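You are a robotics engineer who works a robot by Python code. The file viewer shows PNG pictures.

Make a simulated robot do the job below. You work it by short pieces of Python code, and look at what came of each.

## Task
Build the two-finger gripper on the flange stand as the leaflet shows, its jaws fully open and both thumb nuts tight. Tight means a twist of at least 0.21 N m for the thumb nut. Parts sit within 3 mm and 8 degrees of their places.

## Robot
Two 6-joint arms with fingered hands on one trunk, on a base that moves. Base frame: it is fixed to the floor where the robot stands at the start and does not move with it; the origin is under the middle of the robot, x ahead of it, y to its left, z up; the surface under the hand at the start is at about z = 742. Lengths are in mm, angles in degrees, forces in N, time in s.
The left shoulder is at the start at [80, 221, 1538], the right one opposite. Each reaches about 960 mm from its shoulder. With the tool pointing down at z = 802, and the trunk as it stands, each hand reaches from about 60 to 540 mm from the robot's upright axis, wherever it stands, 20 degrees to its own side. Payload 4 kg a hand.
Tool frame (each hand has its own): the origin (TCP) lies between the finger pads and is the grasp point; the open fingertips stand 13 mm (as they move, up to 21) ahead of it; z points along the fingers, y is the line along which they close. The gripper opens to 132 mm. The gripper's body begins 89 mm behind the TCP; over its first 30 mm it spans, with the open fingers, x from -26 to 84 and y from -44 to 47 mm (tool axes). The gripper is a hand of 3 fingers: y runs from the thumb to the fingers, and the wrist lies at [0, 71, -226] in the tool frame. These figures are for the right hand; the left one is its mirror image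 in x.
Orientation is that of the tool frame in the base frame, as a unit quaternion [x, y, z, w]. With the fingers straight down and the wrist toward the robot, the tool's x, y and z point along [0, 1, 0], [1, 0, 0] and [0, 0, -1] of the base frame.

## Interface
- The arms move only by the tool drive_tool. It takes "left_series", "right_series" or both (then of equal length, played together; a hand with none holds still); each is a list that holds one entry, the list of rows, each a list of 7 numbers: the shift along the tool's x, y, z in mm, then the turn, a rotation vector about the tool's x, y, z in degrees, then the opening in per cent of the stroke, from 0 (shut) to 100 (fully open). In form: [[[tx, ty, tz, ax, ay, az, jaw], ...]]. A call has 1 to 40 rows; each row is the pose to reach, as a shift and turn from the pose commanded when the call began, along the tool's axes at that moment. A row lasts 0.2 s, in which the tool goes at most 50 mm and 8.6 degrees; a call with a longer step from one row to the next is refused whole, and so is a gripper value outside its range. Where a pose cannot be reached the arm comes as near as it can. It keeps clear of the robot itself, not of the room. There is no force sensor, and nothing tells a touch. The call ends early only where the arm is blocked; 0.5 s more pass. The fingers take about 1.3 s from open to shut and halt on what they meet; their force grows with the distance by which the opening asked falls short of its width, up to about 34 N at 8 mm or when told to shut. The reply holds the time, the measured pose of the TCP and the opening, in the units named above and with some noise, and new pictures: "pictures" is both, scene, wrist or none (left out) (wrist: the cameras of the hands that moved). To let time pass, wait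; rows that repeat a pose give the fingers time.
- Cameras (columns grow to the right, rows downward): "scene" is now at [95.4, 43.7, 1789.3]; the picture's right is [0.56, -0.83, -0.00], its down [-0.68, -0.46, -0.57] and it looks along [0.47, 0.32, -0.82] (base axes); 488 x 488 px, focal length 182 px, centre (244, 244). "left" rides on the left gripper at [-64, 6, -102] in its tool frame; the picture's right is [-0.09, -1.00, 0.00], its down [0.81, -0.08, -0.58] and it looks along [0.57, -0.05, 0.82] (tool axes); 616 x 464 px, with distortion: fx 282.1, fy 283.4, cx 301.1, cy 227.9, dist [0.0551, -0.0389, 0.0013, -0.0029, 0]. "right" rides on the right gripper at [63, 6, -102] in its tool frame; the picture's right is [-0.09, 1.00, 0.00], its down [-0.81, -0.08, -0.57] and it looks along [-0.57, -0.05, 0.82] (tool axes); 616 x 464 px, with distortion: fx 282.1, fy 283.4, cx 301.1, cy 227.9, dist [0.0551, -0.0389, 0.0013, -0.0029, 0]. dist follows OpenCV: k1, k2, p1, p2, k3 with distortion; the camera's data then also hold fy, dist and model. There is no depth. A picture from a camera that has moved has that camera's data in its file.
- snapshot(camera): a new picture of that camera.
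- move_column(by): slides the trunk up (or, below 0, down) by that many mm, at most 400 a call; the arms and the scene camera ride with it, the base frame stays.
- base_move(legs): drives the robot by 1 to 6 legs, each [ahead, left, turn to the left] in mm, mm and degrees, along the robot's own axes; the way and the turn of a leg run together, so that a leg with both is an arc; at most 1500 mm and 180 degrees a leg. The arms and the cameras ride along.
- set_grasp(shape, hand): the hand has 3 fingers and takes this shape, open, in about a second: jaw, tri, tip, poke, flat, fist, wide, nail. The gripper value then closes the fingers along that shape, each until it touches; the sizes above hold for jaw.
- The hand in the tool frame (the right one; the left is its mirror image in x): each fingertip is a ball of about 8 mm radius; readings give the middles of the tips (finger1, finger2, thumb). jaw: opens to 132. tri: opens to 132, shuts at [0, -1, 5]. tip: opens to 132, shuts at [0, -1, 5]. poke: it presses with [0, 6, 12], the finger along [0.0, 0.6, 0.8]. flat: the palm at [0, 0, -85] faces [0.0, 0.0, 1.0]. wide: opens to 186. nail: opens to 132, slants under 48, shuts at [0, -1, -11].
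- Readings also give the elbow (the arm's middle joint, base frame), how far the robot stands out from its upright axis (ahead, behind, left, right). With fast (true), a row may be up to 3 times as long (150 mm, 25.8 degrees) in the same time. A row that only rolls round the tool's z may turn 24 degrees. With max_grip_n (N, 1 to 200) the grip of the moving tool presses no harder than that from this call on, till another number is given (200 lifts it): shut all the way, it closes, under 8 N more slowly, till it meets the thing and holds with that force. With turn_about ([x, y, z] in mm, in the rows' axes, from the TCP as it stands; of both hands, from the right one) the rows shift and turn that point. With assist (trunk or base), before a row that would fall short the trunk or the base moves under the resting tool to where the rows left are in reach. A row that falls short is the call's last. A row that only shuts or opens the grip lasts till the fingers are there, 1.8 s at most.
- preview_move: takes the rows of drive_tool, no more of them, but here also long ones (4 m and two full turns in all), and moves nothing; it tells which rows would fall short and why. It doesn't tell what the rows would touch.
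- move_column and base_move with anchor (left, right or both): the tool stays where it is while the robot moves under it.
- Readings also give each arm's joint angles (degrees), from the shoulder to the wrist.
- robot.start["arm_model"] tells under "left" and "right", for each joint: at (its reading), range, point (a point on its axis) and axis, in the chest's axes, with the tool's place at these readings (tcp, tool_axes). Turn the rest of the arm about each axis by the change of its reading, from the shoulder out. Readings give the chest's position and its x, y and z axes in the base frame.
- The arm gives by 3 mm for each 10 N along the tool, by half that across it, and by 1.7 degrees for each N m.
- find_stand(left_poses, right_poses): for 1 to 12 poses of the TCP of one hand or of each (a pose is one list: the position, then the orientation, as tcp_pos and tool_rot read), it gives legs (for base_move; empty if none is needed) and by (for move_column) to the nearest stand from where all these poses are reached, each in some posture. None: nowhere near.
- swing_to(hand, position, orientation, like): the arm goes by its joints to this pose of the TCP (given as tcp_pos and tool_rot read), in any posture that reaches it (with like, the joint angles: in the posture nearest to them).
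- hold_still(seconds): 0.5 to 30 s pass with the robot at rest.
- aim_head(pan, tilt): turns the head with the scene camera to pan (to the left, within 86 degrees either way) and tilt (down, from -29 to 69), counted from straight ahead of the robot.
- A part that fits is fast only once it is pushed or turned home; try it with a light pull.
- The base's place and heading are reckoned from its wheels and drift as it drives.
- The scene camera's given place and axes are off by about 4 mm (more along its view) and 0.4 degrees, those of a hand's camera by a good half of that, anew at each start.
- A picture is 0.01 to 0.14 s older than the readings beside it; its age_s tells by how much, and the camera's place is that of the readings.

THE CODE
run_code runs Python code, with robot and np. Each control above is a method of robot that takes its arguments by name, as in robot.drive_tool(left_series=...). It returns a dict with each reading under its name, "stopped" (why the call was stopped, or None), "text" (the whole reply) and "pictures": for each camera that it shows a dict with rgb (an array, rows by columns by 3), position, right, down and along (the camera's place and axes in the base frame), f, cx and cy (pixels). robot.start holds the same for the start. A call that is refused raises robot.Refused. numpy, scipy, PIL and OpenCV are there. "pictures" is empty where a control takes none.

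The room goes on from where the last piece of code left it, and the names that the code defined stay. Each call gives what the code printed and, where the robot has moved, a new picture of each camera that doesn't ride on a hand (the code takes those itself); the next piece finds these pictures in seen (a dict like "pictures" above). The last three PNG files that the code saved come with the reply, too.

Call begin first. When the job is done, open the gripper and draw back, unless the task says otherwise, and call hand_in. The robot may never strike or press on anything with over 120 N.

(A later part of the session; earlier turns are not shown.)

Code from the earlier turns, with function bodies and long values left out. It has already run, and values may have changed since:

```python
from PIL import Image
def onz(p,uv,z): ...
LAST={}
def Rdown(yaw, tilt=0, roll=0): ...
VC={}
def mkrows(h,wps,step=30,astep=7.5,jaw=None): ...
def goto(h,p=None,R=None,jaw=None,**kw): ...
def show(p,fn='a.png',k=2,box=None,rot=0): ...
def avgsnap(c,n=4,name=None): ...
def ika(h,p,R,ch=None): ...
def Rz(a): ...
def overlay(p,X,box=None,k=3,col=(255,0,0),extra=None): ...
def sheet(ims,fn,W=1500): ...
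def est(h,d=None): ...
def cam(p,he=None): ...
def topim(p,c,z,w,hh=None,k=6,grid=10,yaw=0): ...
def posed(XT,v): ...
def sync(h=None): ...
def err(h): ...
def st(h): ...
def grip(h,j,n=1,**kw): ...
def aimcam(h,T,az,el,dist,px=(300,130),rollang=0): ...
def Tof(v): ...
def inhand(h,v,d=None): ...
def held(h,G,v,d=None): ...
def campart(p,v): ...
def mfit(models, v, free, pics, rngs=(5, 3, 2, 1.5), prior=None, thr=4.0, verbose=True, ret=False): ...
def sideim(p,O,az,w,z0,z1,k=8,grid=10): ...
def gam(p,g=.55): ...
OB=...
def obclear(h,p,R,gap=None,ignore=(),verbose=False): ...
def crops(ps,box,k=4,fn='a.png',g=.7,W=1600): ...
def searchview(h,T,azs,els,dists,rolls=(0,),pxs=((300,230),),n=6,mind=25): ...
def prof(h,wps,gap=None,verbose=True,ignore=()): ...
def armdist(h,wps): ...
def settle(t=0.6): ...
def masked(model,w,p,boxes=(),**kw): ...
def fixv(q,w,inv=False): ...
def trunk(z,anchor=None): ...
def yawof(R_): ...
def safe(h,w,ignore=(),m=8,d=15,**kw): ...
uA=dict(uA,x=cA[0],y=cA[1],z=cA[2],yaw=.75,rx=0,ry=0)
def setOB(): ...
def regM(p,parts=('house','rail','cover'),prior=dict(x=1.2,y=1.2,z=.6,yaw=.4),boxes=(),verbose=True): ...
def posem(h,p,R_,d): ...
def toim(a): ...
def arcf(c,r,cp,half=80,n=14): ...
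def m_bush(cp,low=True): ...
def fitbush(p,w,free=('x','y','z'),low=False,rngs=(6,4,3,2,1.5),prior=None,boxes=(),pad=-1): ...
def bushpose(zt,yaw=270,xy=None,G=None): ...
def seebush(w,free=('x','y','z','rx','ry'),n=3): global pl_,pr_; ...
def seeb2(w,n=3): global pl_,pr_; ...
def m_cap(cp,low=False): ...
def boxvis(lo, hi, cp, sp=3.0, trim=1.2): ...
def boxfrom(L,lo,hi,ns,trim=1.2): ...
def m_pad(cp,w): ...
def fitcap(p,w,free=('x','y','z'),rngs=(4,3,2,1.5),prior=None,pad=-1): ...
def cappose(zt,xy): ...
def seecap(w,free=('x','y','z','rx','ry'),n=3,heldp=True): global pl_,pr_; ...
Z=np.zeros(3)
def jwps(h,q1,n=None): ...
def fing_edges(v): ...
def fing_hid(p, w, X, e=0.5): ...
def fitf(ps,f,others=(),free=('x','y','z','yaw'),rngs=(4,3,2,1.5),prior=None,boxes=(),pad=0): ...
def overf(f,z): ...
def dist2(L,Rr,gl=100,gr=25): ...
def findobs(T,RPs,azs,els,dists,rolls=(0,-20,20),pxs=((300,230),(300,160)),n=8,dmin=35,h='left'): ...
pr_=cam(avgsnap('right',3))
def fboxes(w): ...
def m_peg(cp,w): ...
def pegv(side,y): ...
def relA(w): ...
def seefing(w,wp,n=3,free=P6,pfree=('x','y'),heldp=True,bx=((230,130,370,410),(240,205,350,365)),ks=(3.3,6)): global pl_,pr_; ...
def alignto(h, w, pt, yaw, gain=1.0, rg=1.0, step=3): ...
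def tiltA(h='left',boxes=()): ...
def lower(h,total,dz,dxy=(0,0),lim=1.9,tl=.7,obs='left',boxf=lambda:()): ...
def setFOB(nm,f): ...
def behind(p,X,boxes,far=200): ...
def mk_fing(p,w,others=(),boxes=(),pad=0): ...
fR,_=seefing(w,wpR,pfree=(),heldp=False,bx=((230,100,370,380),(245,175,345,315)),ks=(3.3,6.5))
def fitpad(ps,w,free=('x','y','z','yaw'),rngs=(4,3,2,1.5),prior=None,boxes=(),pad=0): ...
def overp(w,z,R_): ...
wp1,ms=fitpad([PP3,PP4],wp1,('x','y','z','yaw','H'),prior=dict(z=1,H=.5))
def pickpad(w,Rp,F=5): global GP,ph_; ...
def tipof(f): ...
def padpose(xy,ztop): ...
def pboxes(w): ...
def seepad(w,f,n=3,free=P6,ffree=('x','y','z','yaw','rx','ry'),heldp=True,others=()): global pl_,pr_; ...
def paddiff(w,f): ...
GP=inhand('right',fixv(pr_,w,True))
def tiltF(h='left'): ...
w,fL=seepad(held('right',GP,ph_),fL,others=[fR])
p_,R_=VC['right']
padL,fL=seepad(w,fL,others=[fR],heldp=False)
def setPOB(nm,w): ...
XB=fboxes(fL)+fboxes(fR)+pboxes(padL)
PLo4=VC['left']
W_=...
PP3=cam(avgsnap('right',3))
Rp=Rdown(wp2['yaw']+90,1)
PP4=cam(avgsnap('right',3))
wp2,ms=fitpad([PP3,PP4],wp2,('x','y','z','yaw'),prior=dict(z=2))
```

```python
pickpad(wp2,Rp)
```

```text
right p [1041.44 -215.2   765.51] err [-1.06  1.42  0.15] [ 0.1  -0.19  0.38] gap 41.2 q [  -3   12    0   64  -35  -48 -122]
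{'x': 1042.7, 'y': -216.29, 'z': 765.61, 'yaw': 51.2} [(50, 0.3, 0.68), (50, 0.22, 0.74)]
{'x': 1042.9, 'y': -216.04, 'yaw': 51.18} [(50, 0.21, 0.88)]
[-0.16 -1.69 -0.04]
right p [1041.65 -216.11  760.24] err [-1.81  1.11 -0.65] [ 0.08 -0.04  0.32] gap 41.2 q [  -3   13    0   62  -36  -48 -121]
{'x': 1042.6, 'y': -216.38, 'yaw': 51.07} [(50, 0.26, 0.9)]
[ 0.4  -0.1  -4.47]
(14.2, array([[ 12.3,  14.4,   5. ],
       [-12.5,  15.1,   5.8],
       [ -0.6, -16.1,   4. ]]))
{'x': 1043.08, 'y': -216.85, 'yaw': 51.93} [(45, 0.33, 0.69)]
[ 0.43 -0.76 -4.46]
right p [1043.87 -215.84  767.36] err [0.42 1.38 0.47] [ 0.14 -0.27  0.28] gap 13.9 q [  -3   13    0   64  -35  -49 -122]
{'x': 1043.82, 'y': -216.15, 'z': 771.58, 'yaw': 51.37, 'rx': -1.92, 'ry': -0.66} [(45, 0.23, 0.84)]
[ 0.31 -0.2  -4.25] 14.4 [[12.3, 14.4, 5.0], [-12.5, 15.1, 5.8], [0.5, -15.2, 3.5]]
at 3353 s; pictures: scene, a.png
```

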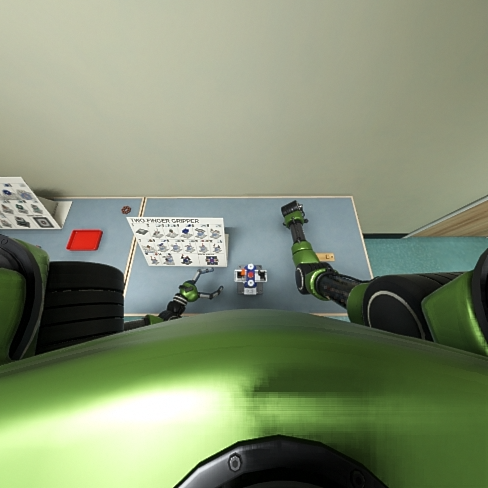

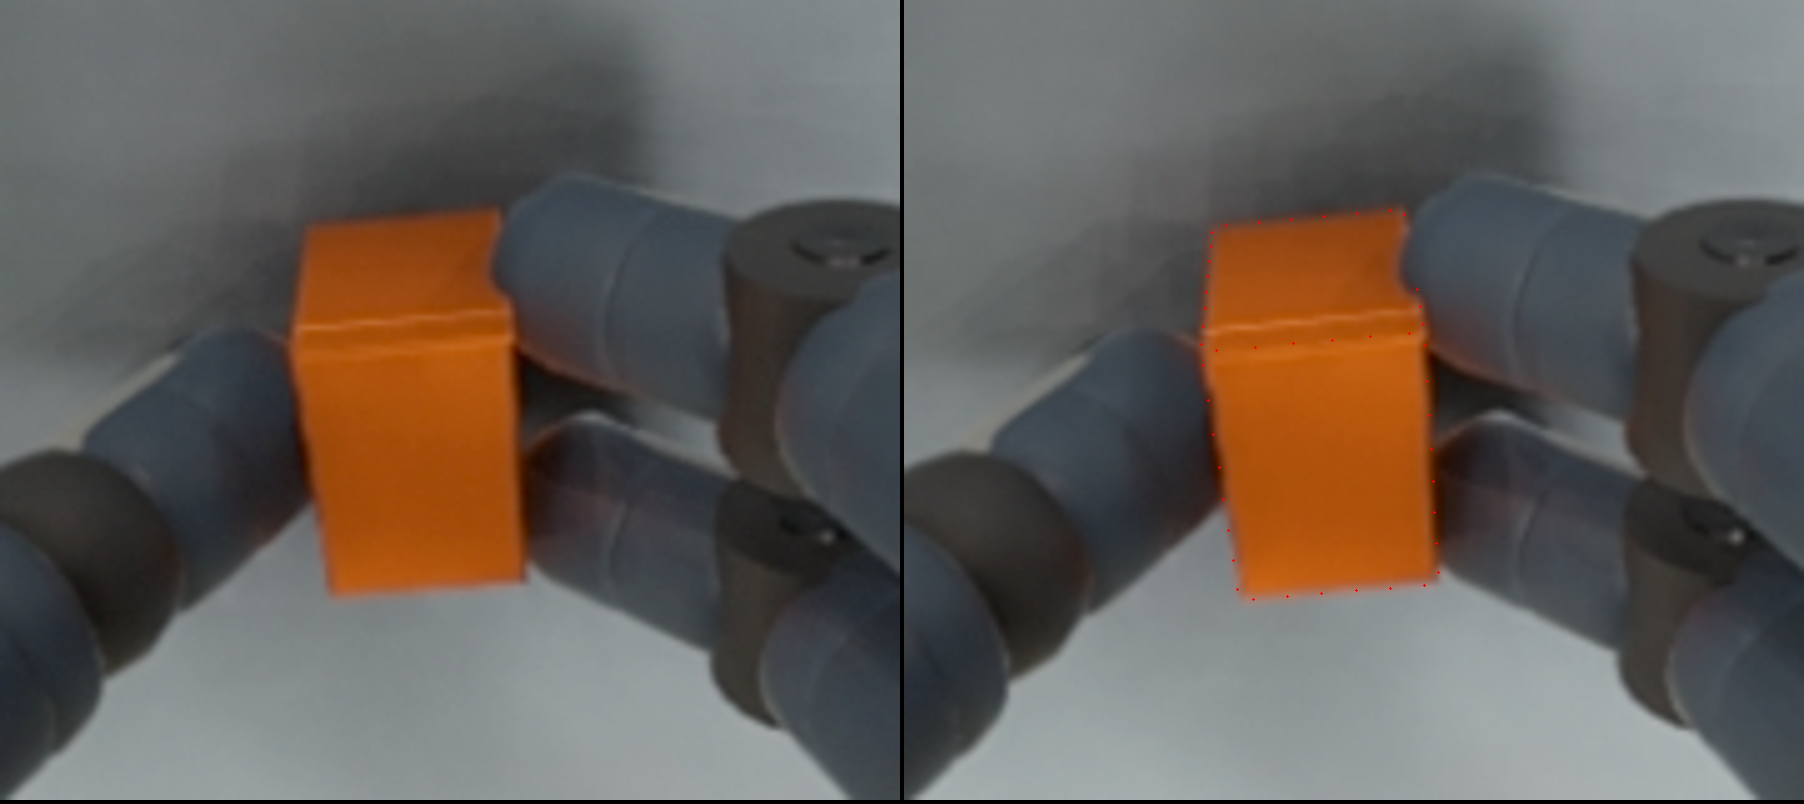

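```python
del OB['pad2']; p_,R_=est('right')
safe('right',[(p_+[0,0,40],R_),(np.array([930,-215,810.]),Rdown(130,-3))],step=20,astep=5)
trunk(1578)
PLo5=(PLo4[0]+[-22,-15,5],Rz(2)@PLo4[1]); safe('left',[PLo5])
P,R_=padpose(tipof(fR)[:2],tipof(fR)[2]+23+9); print(P,yawof(R_))
if abs(yawof(R_)%360-270)>20:
    GP=(GP[0],GP[1]@Rz(180)); P,R_=padpose(tipof(fR)[:2],tipof(fR)[2]+23+9); print(P,yawof(R_))
W_=[(np.array([880,-210,905.]),Rdown(100,-14)),(np.array([860,-210,900.]),Rdown(50,-22)),(np.array([850,-200,910.]),Rdown(350,-22)),(np.array([780,-140,950.]),Rdown(290,-5)),(P+[0,-30,22],R_),(P+[0,0,20],R_),(P,R_)]
print(obclear('right',P-[0,0,30],R_,15,ignore=('fR',)),obclear('right',P-[0,0,30],R_,34,ignore=('fR',)))
safe('right',W_,step=20,astep=6,d=30); settle(.8)
w,fR=seepad(held('right',GP,ph_),fR,others=[fL])
```

```text
margin 45.2 leaflet 140 obst 24 j6 51 q [  -4.   -4.    0.   92.  -32.  -67. -119.]
armdist 288
right p [ 928.15 -215.23  810.35] err [-1.85 -0.23  0.35] [-0.08  0.39 -0.12] gap 14.4 q [  -4   -4    0   92  -32  -68 -119]
chest [ 462.17   28.91 1574.4 ] [-830.0, 10.0] epoch 38
left p [ 690.73  166.43 1011.1 ] err [0. 0. 0.] [-0.  0. -0.] gap 73.4 q [ -77  -56    0  101 -107  -59   38]
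right p [ 928.3  -215.19  920.61] err [0. 0. 0.] [ 0.  0. -0.] gap 14.4 q [  -4   -4    0   92  -32  -68 -120]
epoch 38 3 [ 459.98   27.55 1575.98]
margin 11.7 leaflet 136 obst 84 j6 53 q [ -51.  -42.    0.   75. -138.  -53.   59.]
armdist 291
left p [668.05 149.41 910.65] err [-0.48 -1.09 -0.9 ] [-0.11  0.1   0.24] gap 73.4 q [ -48  -42    0   76 -142  -52   61]
[720.08 -25.46 946.2 ] 89.678982281966
[719.51 -25.99 946.2 ] 269.678982281966
(np.float64(20.924747714099567), 'fRb') (np.float64(15.34988290211917), 'padL')
margin 6.6 leaflet 187 obst 15 j6 70 q [-29. -27.   0. 114.  36. -70. 112.]
armdist 121
right p [720.96 -25.64 946.62] err [1.44 0.35 0.41] [ 0.43 -0.14 -0.21] gap 14.7 q [-29 -27   0 115  36 -69 112]
{'x': 719.55, 'y': -25.5, 'z': 949.74, 'yaw': -0.93, 'rx': 0.68, 'ry': -2.46} [(45, 0.25, 0.84), (53, 0.54, 0.55)]
{'x': 719.54, 'y': -43.96, 'z': 842.79, 'yaw': -0.24, 'rx': 0.14, 'ry': 0.06} [(52, 0.32, 0.77), (83, 0.38, 0.8)]
pad bottom - tip [ 0.84 -0.01  8.02] pad top - tip [-0.15 -0.26 30.89] ang -0.69 0.68 -2.46 finger [ -0.32 -54.58 842.79] shifts [-1.  -0.6 -0.1] [-0.8  1.2 -0.3]
at 3371 s; pictures: scene, a.png
```

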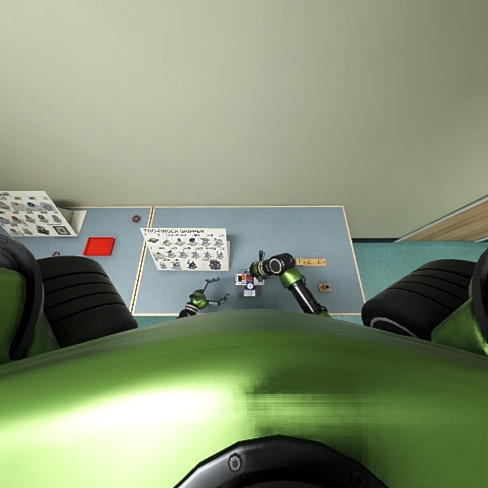

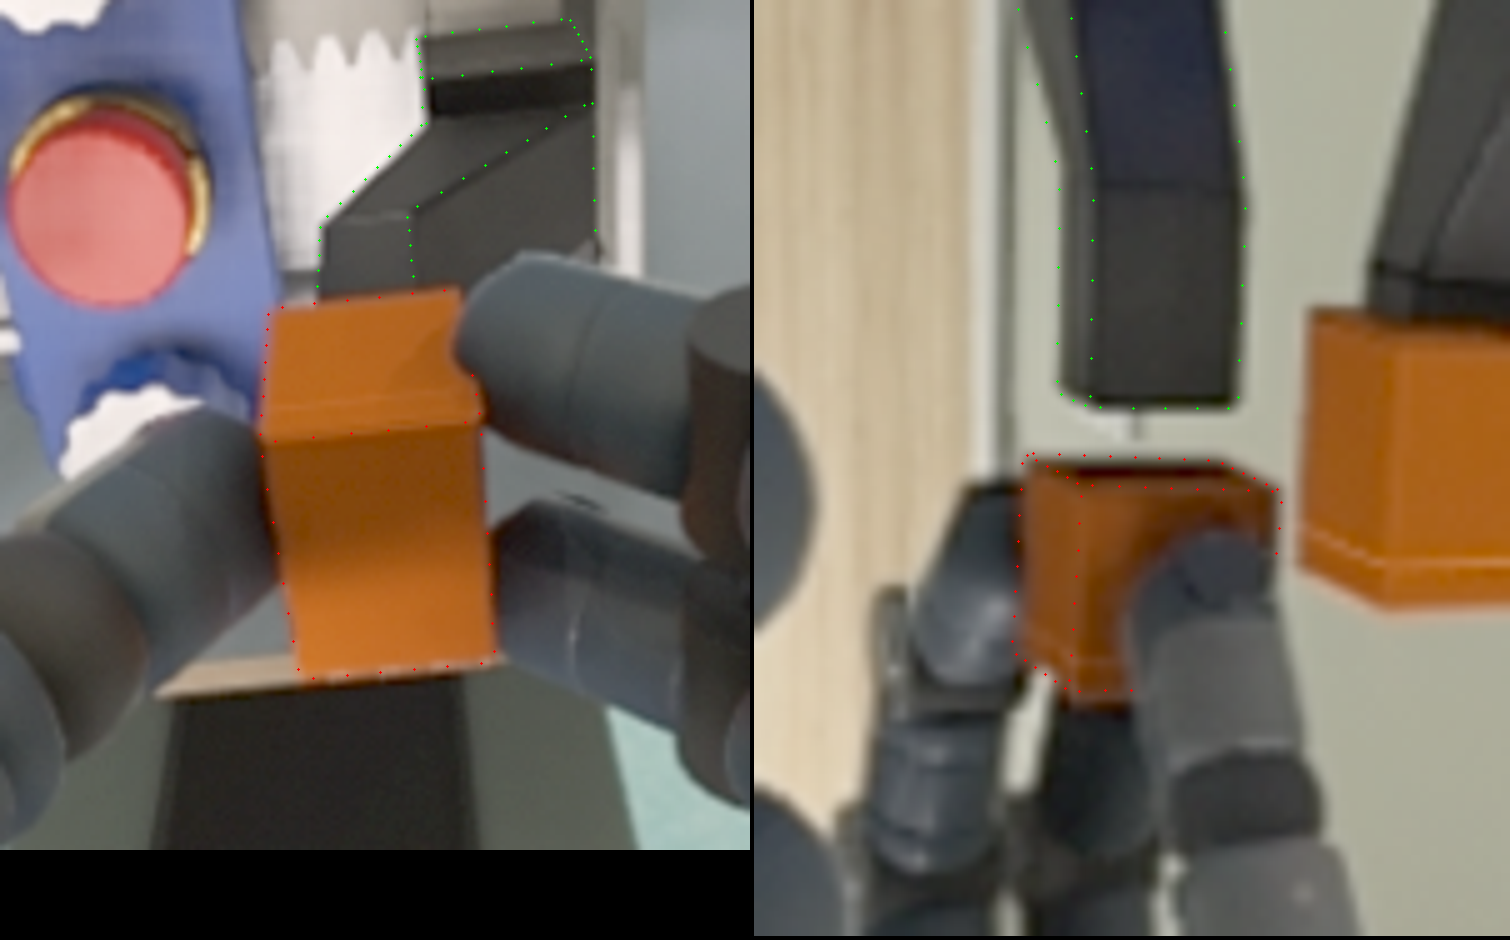

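```python
GP=inhand('right',fixv(pr_,w,True))
d=paddiff(w,fR); p_,R_=VC['right']; goto('right',p_+[-d[0]*.8,-d[1],3.-d[2]],R_,s=False,step=2,quiet=True); settle(.6); st('right')
w,fR=seepad(held('right',GP,ph_),fR,others=[fL]); d=paddiff(w,fR); assert np.hypot(*d[:2])<1.8
ok=lower('right',9,1.5,dxy=-d[:2]*.7,lim=1.6,tl=1.0,boxf=lambda:XB)
w,fR=seepad(held('right',GP,ph_),fR,others=[fL])
```

```text
right p [718.48 -24.69 942.03] err [-0.36  1.29  0.84] [ 0.37 -0.09 -0.14] gap 14.7 q [-29 -27   0 114  36 -68 112]
{'x': 717.48, 'y': -24.22, 'z': 945.02, 'yaw': -0.92, 'rx': 0.62, 'ry': -2.29} [(47, 0.27, 0.81), (53, 0.48, 0.58)]
{'x': 719.55, 'y': -43.93, 'z': 842.65, 'yaw': 0.17, 'rx': -0.01, 'ry': 0.16} [(53, 0.27, 0.79), (85, 0.31, 0.8)]
pad bottom - tip [-1.31  1.01  3.49] pad top - tip [-2.23  0.78 26.37] ang -1.1 0.62 -2.29 finger [ -0.31 -54.55 842.65] shifts [0.4 0.2 0.1] [-0.8  1.3 -0.2]
down 1.5 err [-0.6 -0.1 -0.2] [ 0.4 -0.1 -0.1] 14.7 tilt [0.09 0.16]
down 3.0 err [ 0.7  0.2 -0.9] [ 0.5 -0.2 -0.3] 14.7 tilt [0.01 0.  ]
down 4.5 err [ 0.9 -0.6 -0.6] [ 0.5 -0.2 -0.2] 14.7 tilt [0.04 0.09]
down 6.0 err [ 0.8 -0.9 -0.3] [ 0.5 -0.2 -0.2] 14.7 tilt [0.06 0.14]
down 7.5 err [ 0.3 -0.3 -0.8] [ 0.4 -0.  -0.2] 14.7 tilt [0.02 0.08]
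down 9.0 err [ 0.5 -1.  -0.6] [ 0.4 -0.1 -0.2] 14.7 tilt [0.06 0.13]
{'x': 718.01, 'y': -25.58, 'z': 935.27, 'yaw': -0.76, 'rx': -0.66, 'ry': -3.25} [(46, 0.24, 0.91), (55, 0.66, 0.45)]
{'x': 719.52, 'y': -44.08, 'z': 842.65, 'yaw': 0.25, 'rx': 0.31, 'ry': 0.26} [(43, 0.37, 0.74), (70, 0.38, 0.76)]
pad bottom - tip [-0.47 -0.27 -6.36] pad top - tip [-1.77  0.01 16.5 ] ang -1.01 -0.66 -3.25 finger [ -0.34 -54.71 842.65] shifts [-0.3 -0.   0.2] [-0.8  1.3 -0.3]
at 3379 s; pictures: scene, a.png
```

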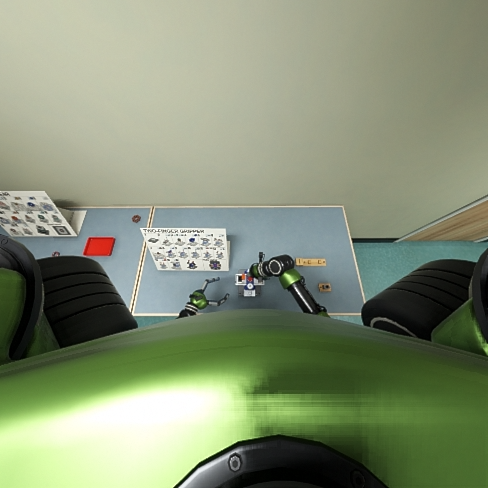

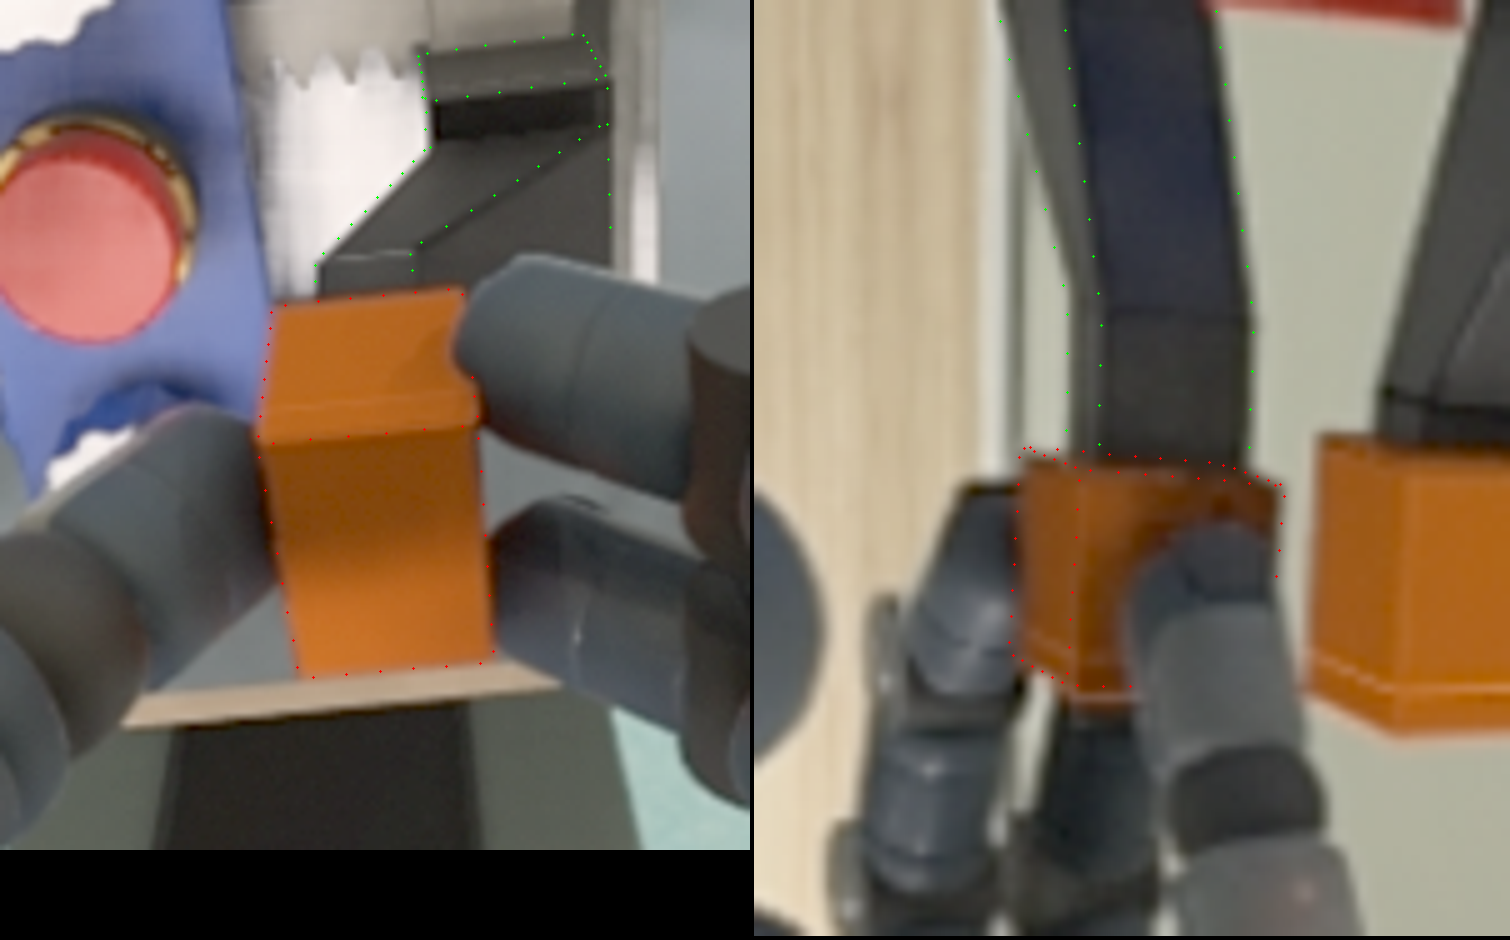

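```python
ok=lower('right',17,1.7,dxy=(.6,0),lim=2.3,tl=1.0,boxf=lambda:XB)
w,fR=seepad(held('right',GP,ph_),fR,others=[fL])
p_,R_=VC['right']; goto('right',p_+[0,0,2.2],R_,s=False,step=2,quiet=True); grip('right',33/1.32); settle(.5); goto('right',p_+[0,0,36],R_,s=False,step=5); settle(.5)
padR,fR=seepad(w,fR,others=[fL],heldp=False)
```

```text
down 1.7 err [ 1.  -0.1  0.2] [ 0.5 -0.2 -0.2] 14.2 tilt [-0.08 -0.14]
down 3.4 err [ 0.7 -0.8  0.6] [ 0.4 -0.1 -0.2] 14.2 tilt [-0.04 -0.05]
down 5.1 err [ 0.3 -0.   0.6] [ 0.5 -0.2 -0.1] 14.3 tilt [-0.01  0.02]
down 6.8 err [0.3 0.6 0.3] [ 0.4 -0.2 -0.2] 14.3 tilt [-0.11 -0.17]
down 8.5 err [-0.7 -0.4 -1.1] [ 0.4 -0.1 -0.2] 14.2 tilt [-0.05 -0.06]
down 10.2 err [-0.4  0.3 -1.3] [ 0.4 -0.1 -0.2] 14.2 tilt [-0.09 -0.13]
down 11.9 err [ 0.   0.4 -0.4] [ 0.4 -0.2 -0.1] 14.3 tilt [-0.13 -0.2 ]
down 13.6 err [ 0.1 -0.1  0.7] [ 0.4 -0.1 -0.2] 14.3 tilt [0.12 0.16]
down 15.3 err [0.6 1.  2.3] [ 0.5 -0.2 -0.1] 14.7 tilt [0.2  0.32]
{'x': 719.02, 'y': -25.23, 'z': 922.67, 'yaw': -1.34, 'rx': 0.62, 'ry': -2.6} [(45, 0.16, 1.0), (50, 0.72, 0.46)]
{'x': 719.73, 'y': -43.89, 'z': 842.47, 'yaw': 0.12, 'rx': 0.32, 'ry': -0.05} [(39, 0.25, 0.72), (67, 0.41, 0.64)]
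pad bottom - tip [  0.44   0.4  -18.78] pad top - tip [-0.61  0.18  4.09] ang -1.45 0.62 -2.6 finger [ -0.13 -54.51 842.47] shifts [-0.5 -0.4 -0.3] [-1.4  1.6 -0.9]
right p [720.67 -26.69 953.85] err [0.3  0.   0.97] [ 0.41 -0.16 -0.2 ] gap 32.6 q [-28 -28   0 116  36 -70 112]
{'x': 719.31, 'y': -25.5, 'z': 923.4, 'yaw': -0.62, 'rx': -0.17, 'ry': -2.27} [(50, 0.2, 0.92), (65, 0.39, 0.65)]
{'x': 719.39, 'y': -44.12, 'z': 842.52, 'yaw': 0.13, 'rx': 0.38, 'ry': 0.44} [(53, 0.28, 0.74), (63, 0.33, 0.68)]
pad bottom - tip [  0.28   0.14 -18.13] pad top - tip [-0.63  0.22  4.75] ang -0.75 -0.17 -2.27 finger [ -0.47 -54.74 842.52] shifts [-0.7 -0.2  0. ] [-0.9  1.1 -0.3]
at 3395 s; pictures: scene, a.png
```

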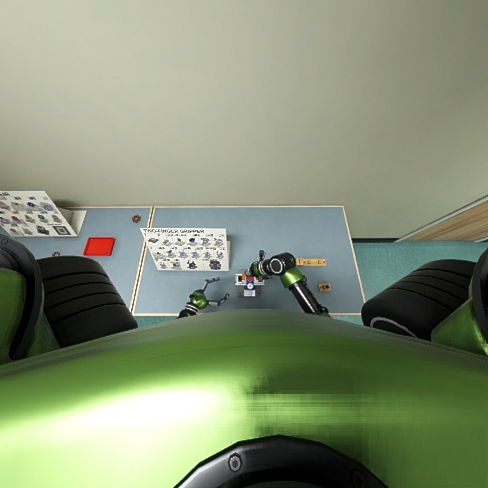

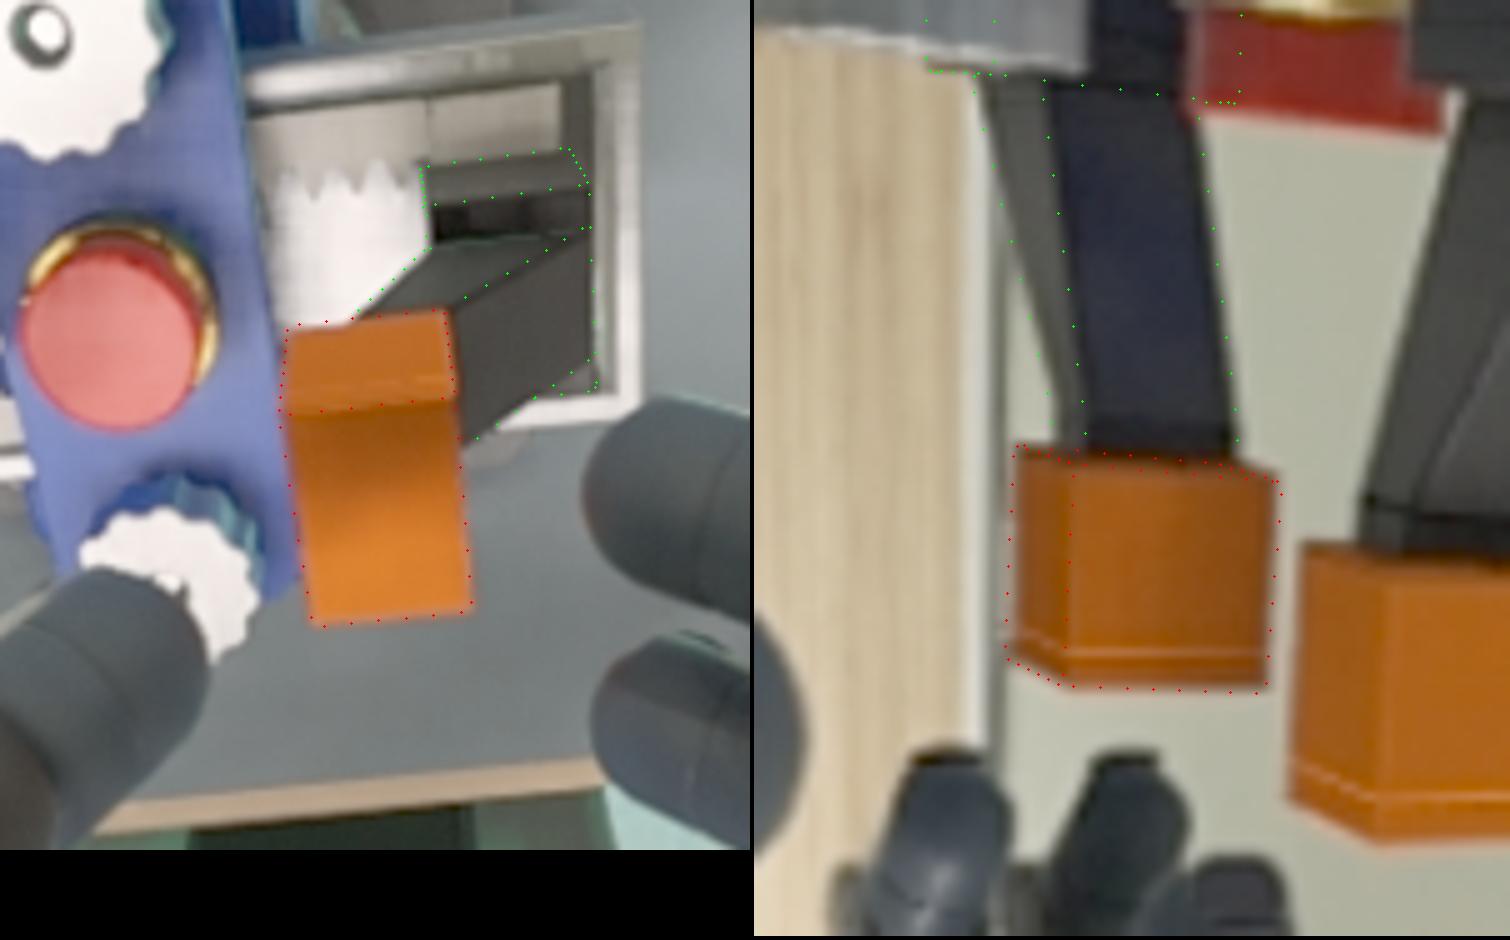

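```python
setFOB('fR',fR); setPOB('padR',padR); XB=fboxes(fL)+fboxes(fR)+pboxes(padL)+pboxes(padR)
def padz():
    q=regM(cam(avgsnap('left',3)),verbose=False,boxes=XB); o=[]
    for w_ in (padL,padR):
        m=masked(m_pad(campart(q,w_),w_),w_,q,pad=0); o.append(mfit([m],w_,['x','z'],[q],rngs=(2.5,1.5),thr=3,verbose=False)['z'])
    return np.round(o,2),q
z0,q0=padz(); print(z0)
grip('right',48/1.32,max_grip_n=20); c_=(Tof(padL)[0]+Tof(padR)[0])/2-pr_['shift']; R_=Rdown(270+uA['yaw'],1)
sync('right'); goto('right',np.r_[c_[:2],955],R_,s=False,step=8,quiet=True); goto('right',np.r_[c_[:2],944],R_,s=False,step=4); settle(.5)
e=err('right')[0]
ok=lower('right',16,1.6,dxy=-e[:2]*.8,lim=6.5,tl=1.0,boxf=lambda:XB); print(LAST['right_fingertips'])
z1,q1=padz(); print(z1); a_=cam(avgsnap('right',2))
p_,R_=VC['right']; goto('right',p_+[0,0,30],R_,s=False,step=4); settle(.5); z2,q2=padz(); print(z2)
sheet(crops([q0,q1,q2],(215,125,315,225),6,fn=None,g=.6)+crops([a_],(170,110,450,300),3,fn=None),'a.png',1900)
```

```text
[923.08 923.43]
right p [720.86   9.76 942.77] err [ 0.35  0.39 -1.23] [-0.29  0.43  0.17] gap 46.9 q [-35 -24   0 112  36 -66 118]
down 1.6 err [-0.2 -0.5  0. ] [-0.3  0.4  0.2] 47.2 tilt [-0.04 -0.06]
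down 3.2 err [ 0.  -0.1  1.3] [-0.4  0.3  0.2] 47.0 tilt [0.09 0.1 ]
down 4.8 err [-0.3 -0.7  2.2] [-0.5  0.4  0.2] 46.9 tilt [0.12 0.29]
down 6.4 err [0.1 0.2 4.1] [-0.6  0.2  0.2] 48.4 tilt [0.23 0.41]
down 8.0 err [-0.6 -0.2  5.1] [-0.8  0.   0.1] 48.4 tilt [0.2  0.34]
down 9.6 err [0.1 0.4 6.9] [-0.7 -0.1  0.1] 47.5 tilt [0.2  0.37]
[[11.5, 32.7, 4.6], [-11.4, 32.5, 5.5], [0.2, -33.2, 5.0]]
[922.69 922.78]
right p [720.43   8.98 962.54] err [ 0.17 -0.09 -1.86] [-0.26  0.23  0.19] gap 48.0 q [-35 -25   0 116  35 -68 120]
[922.91 923.45]
at 3409 s; pictures: scene, a.png
```

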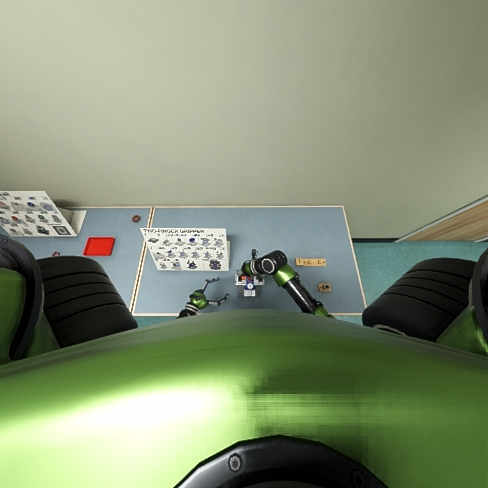

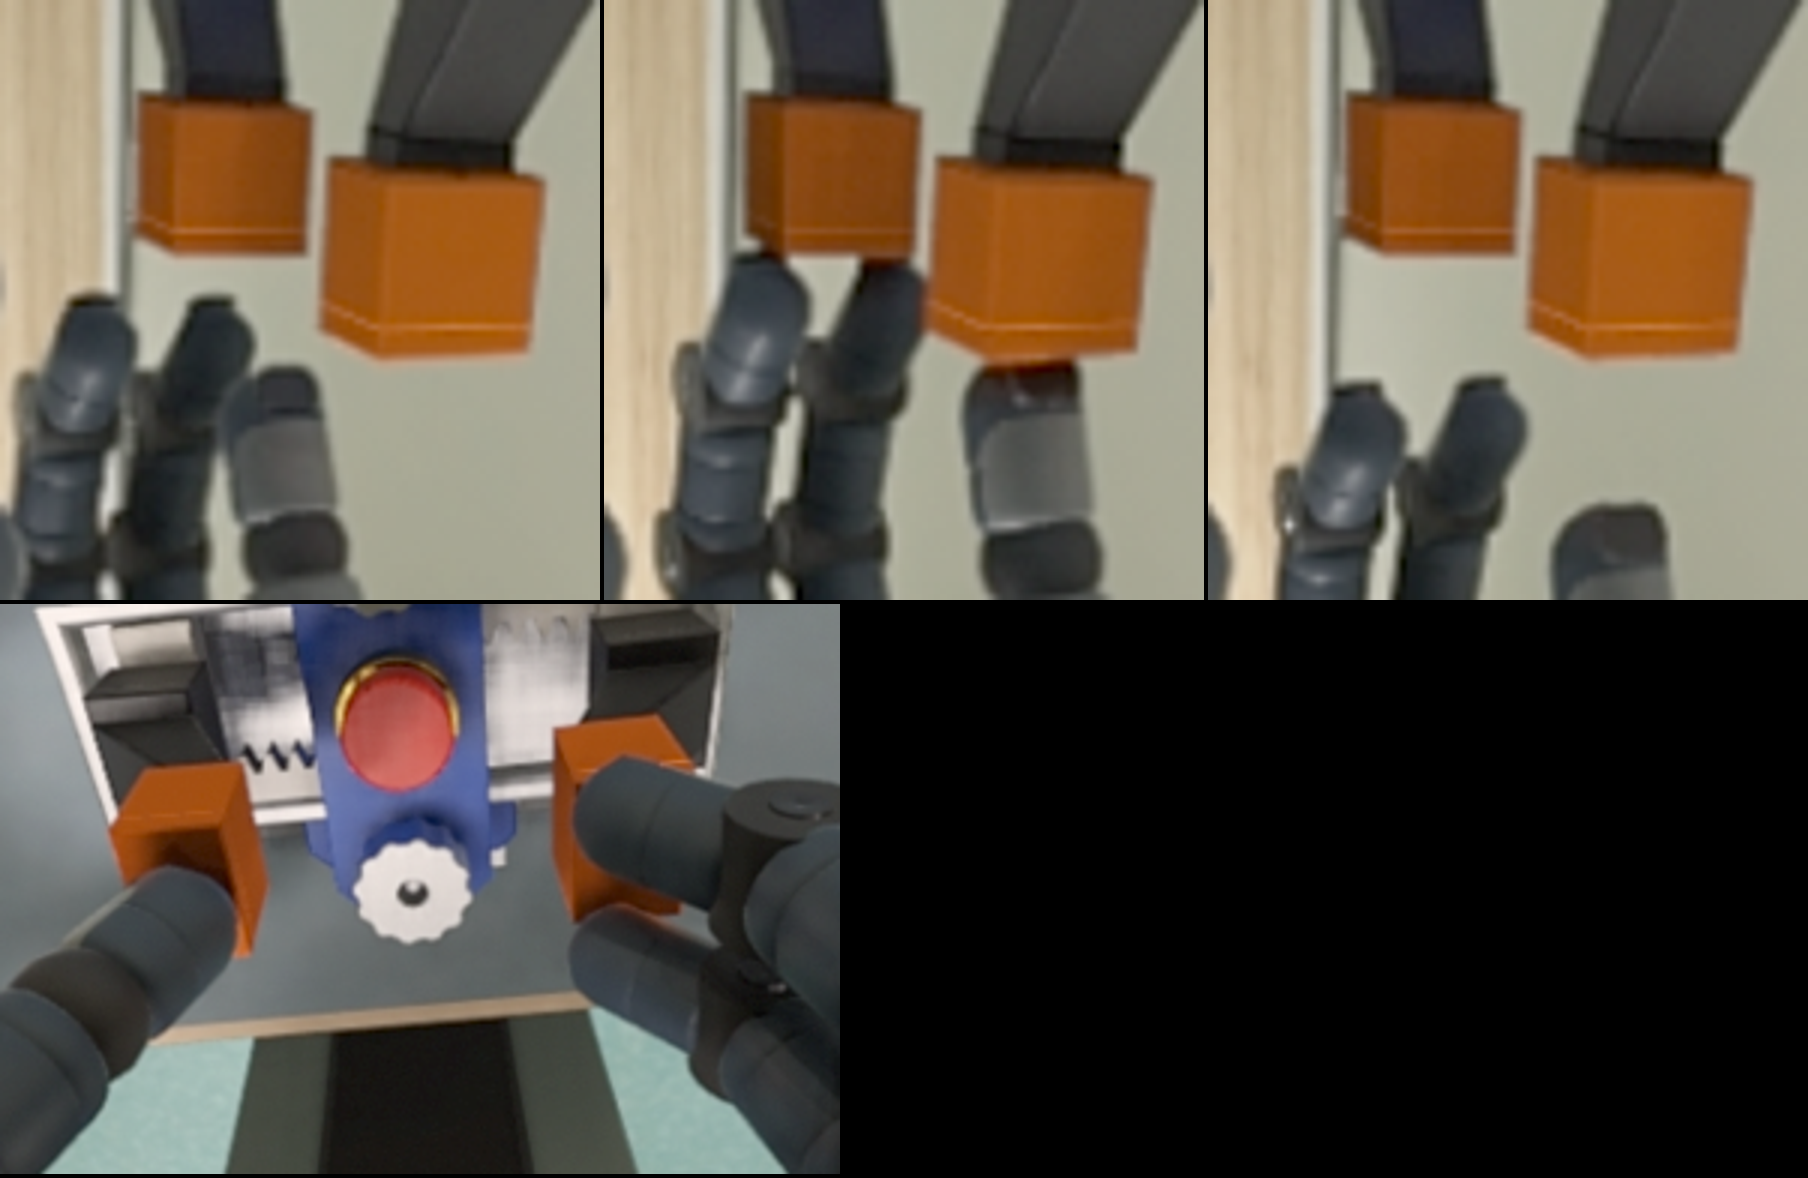

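```python
grip('right',80/1.32)
W_=[(np.array([725,-120,965.]),Rdown(265,1)),(np.array([730,-330,880.]),Rdown(235,1)),(np.array([715,-400,850.]),Rdown(230,1))]
safe('right',W_,step=30); settle(.5); PK1=cam(avgsnap('right',4)); show(gam(PK1,.6),'a.png',2)
TK=np.array([703,-403,765.])
out=searchview('right',TK,azs=(180,200,225,250,270,290,315),els=(8,15),dists=(150,170),rolls=(0,-20,20),pxs=((300,130),),n=12,mind=15)
```

```text
margin 21.3 leaflet 167 obst 26 j6 70 q [ 64. -10.   0.  85.  37. -93.  62.]
armdist 103
STOPPED None [('right hand out of reach, approached as far as the arm can', "row 8 (row 8: the arm would meet the robot's body; short by 30.0 mm and 4.0 degrees)")]
right p [ 725.04 -171.18  945.18] err [ 10.04 228.82  95.18] [-0.02  0.01 27.88] gap 78.9 q [ 17 -31   0 116  41 -90  83]
Traceback (most recent call last):
  File "code430", line 4, in <module>
    safe('right',W_,step=30); settle(.5); PK1=cam(avgsnap('right',4)); show(gam(PK1,.6),'a.png',2)
    ~~~~^^^^^^^^^^^^^^^^^^^^
  File "code263", line 3, in safe
    return path(h,w,**kw)
  File "code16", line 13, in path
    print('STOPPED',r['stopped'],[(k,r[k]) for k in odd]); st(h); raise RuntimeError('stopped')
                                                                  ^^^^^^^^^^^^^^^^^^^^^^^^^^^^^
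RuntimeError: stopped
at 3412 s; pictures: scene
```

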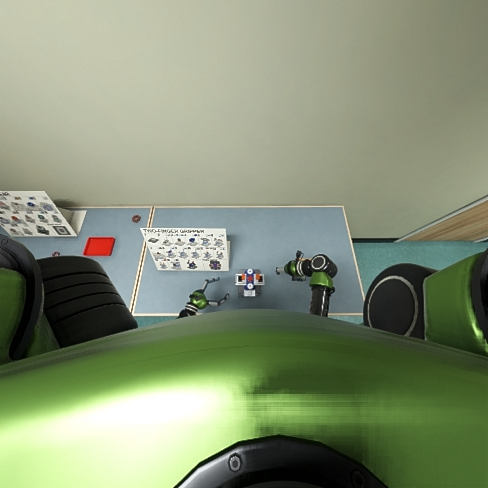

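```python
def bodychk(h,wps):
    sync(h); q=np.array(LAST[h+'_joint angles']); m=99
    for p,R,_ in mkrows(h,wps,15,5):
        q=min(ika(h,p,R),key=lambda x:np.abs(x[1]-q).max())[1]
        if q[0]>3: m=min(m,q[1]+23.5)
    return round(m,1)
W_=[(np.array([800,-170,930.]),Rdown(262,1)),(np.array([810,-300,890.]),Rdown(245,1)),(np.array([715,-400,850.]),Rdown(230,1))]
print(bodychk('right',W_)); safe('right',W_,step=30); settle(.5); PK1=cam(avgsnap('right',4)); show(gam(PK1,.6),'a.png',2)
TK=np.array([703,-403,765.])
out=searchview('right',TK,azs=(180,200,225,250,270,290,315),els=(8,15),dists=(150,170),rolls=(0,-20,20),pxs=((300,130),),n=12,mind=15)
```

```text
-5.2
margin 21.6 leaflet 230 obst 45 j6 89 q [ 64. -10.   0.  85.  37. -93.  62.]
armdist 239
right p [ 713.71 -400.86  851.55] err [-1.29 -0.86  1.55] [ 0.2  -0.02 -0.12] gap 78.9 q [ 65 -10   0  85  37 -94  62]
at 3416 s; pictures: scene, a.png
```

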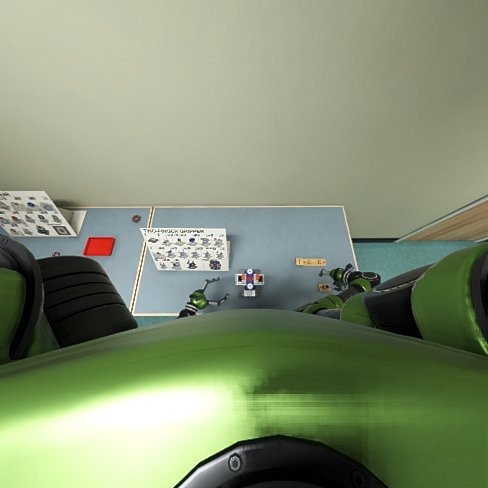

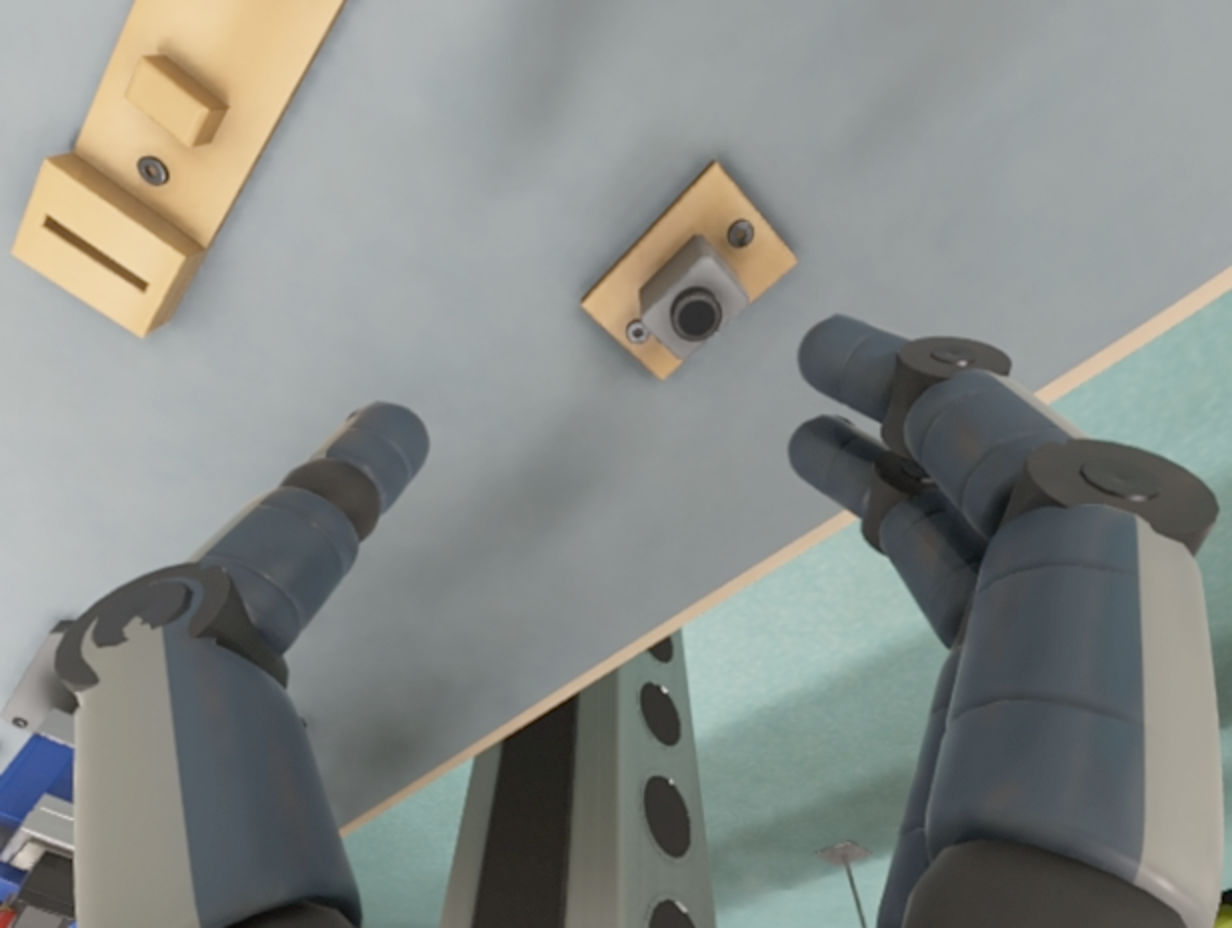

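```python
ck=np.array(onz(PK1,[[348,157]],785)).reshape(-1)[:3]; print(ck)
TK=np.r_[ck[:2],765.]; OB['cam']=(ck[0]-14,ck[0]+14,ck[1]-17,ck[1]+17,792); OB['camh']=(ck[0]-20,ck[0]+20,ck[1]-32,ck[1]+32,752)
out=searchview('right',TK,azs=(120,150,180,200,225,250,270,290,315,340),els=(15,22,30),dists=(150,180),rolls=(0,-25,25),pxs=((300,130),(300,200)),n=0,mind=12)
out.sort(key=lambda x:(x[1][1],-x[0]))
for x in out[:16]: print(x[0],x[1],x[2].round(),x[4].round())
```

```text
[ 696.5  -420.26  785.  ]
46 (120, 15, 150, 0, (300, 200)) [ 683. -395.  778.] [ 14. -20.   0.  64. -65. -69.  10.]
41 (120, 15, 150, 25, (300, 130)) [ 670. -405.  802.] [ 26. -25.   0.  67. -72. -51.  36.]
39 (120, 15, 180, 0, (300, 200)) [ 668. -370.  785.] [  2. -23.   0.  67. -57. -76.  14.]
37 (120, 15, 150, 0, (300, 130)) [ 682. -399.  805.] [  3. -19.   0.  59. -67. -78.  29.]
37 (120, 15, 180, 25, (300, 130)) [ 655. -380.  809.] [  7. -29.   0.  70. -61. -62.  42.]
27 (120, 15, 180, 0, (300, 130)) [ 668. -374.  813.] [-13. -22.   0.  63. -56. -88.  33.]
21 (120, 15, 150, -25, (300, 130)) [ 694. -392.  803.] [ -9.  -9.   0.  40. -69. -94.  21.]
15 (150, 15, 150, 0, (300, 130)) [ 674. -409.  805.] [ 92. -24.   0.  61. 146. -32.  91.]
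14 (150, 15, 180, 0, (300, 200)) [ 647. -391.  785.] [ 93. -27.   0.  69. 135. -20.  92.]
13 (225, 15, 150, 0, (300, 200)) [ 676. -440.  778.] [ 94.  13.   0.  28.  65. -67. 104.]
10 (225, 15, 180, 0, (300, 200)) [ 656. -460.  785.] [ 97.  17.   0.  24.  63. -69. 103.]
7 (200, 15, 150, 25, (300, 130)) [ 677. -444.  802.] [100.   5.   0.  41.  63. -59. 147.]
6 (200, 15, 150, 0, (300, 200)) [ 670. -429.  778.] [101.  -3.   0.  50.  73. -57. 115.]
5 (150, 15, 150, 25, (300, 130)) [ 666. -420.  802.] [102. -22.   0.  65.  94. -25. 154.]
5 (180, 15, 150, 0, (300, 200)) [ 668. -420.  778.] [102. -14.   0.  60.  85. -44. 117.]
45 (120, 22, 150, 0, (300, 200)) [ 684. -397.  781.] [ 21. -21.   0.  70. -60. -66.  -4.]
at 3416 s; pictures: none, as the robot has not moved
```

```python
P,R_=aimcam('right',TK,225,20,160,(300,190),0); print(P,posem('right',P,R_,Z))
W_=[(P+[0,0,45],R_),(P,R_)]; safe('right',W_,ignore=('camh',)); settle(.5); PK2=cam(avgsnap('right',5))
sheet([Image.fromarray(gam(PK2,.6)['rgb']),sideim(gam(PK2,.5),ck,225,35,735,800,k=13,grid=5)],'a.png',1900)
sheet([topim(gam(PK1,.55),ck,z,25,k=12,grid=5) for z in (779,785)],'b.png',1900)
```

```text
[ 671.35 -444.93  787.5 ] (np.float64(18.816351899249184), array([-86.13, -47.18,   0.  ,  41.88, -94.18, -55.05,  62.16]))
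margin 13.1 leaflet 447 obst 27 j6 68 q [ 94.   7.   0.  42.  62. -68. 110.]
armdist 341
right p [ 671.02 -442.99  782.61] err [-0.33  1.94 -4.88] [-0.02  0.11  0.31] gap 78.9 q [ 94   9   0  38  62 -68 108]
at 3420 s; pictures: scene, a.png, b.png
```

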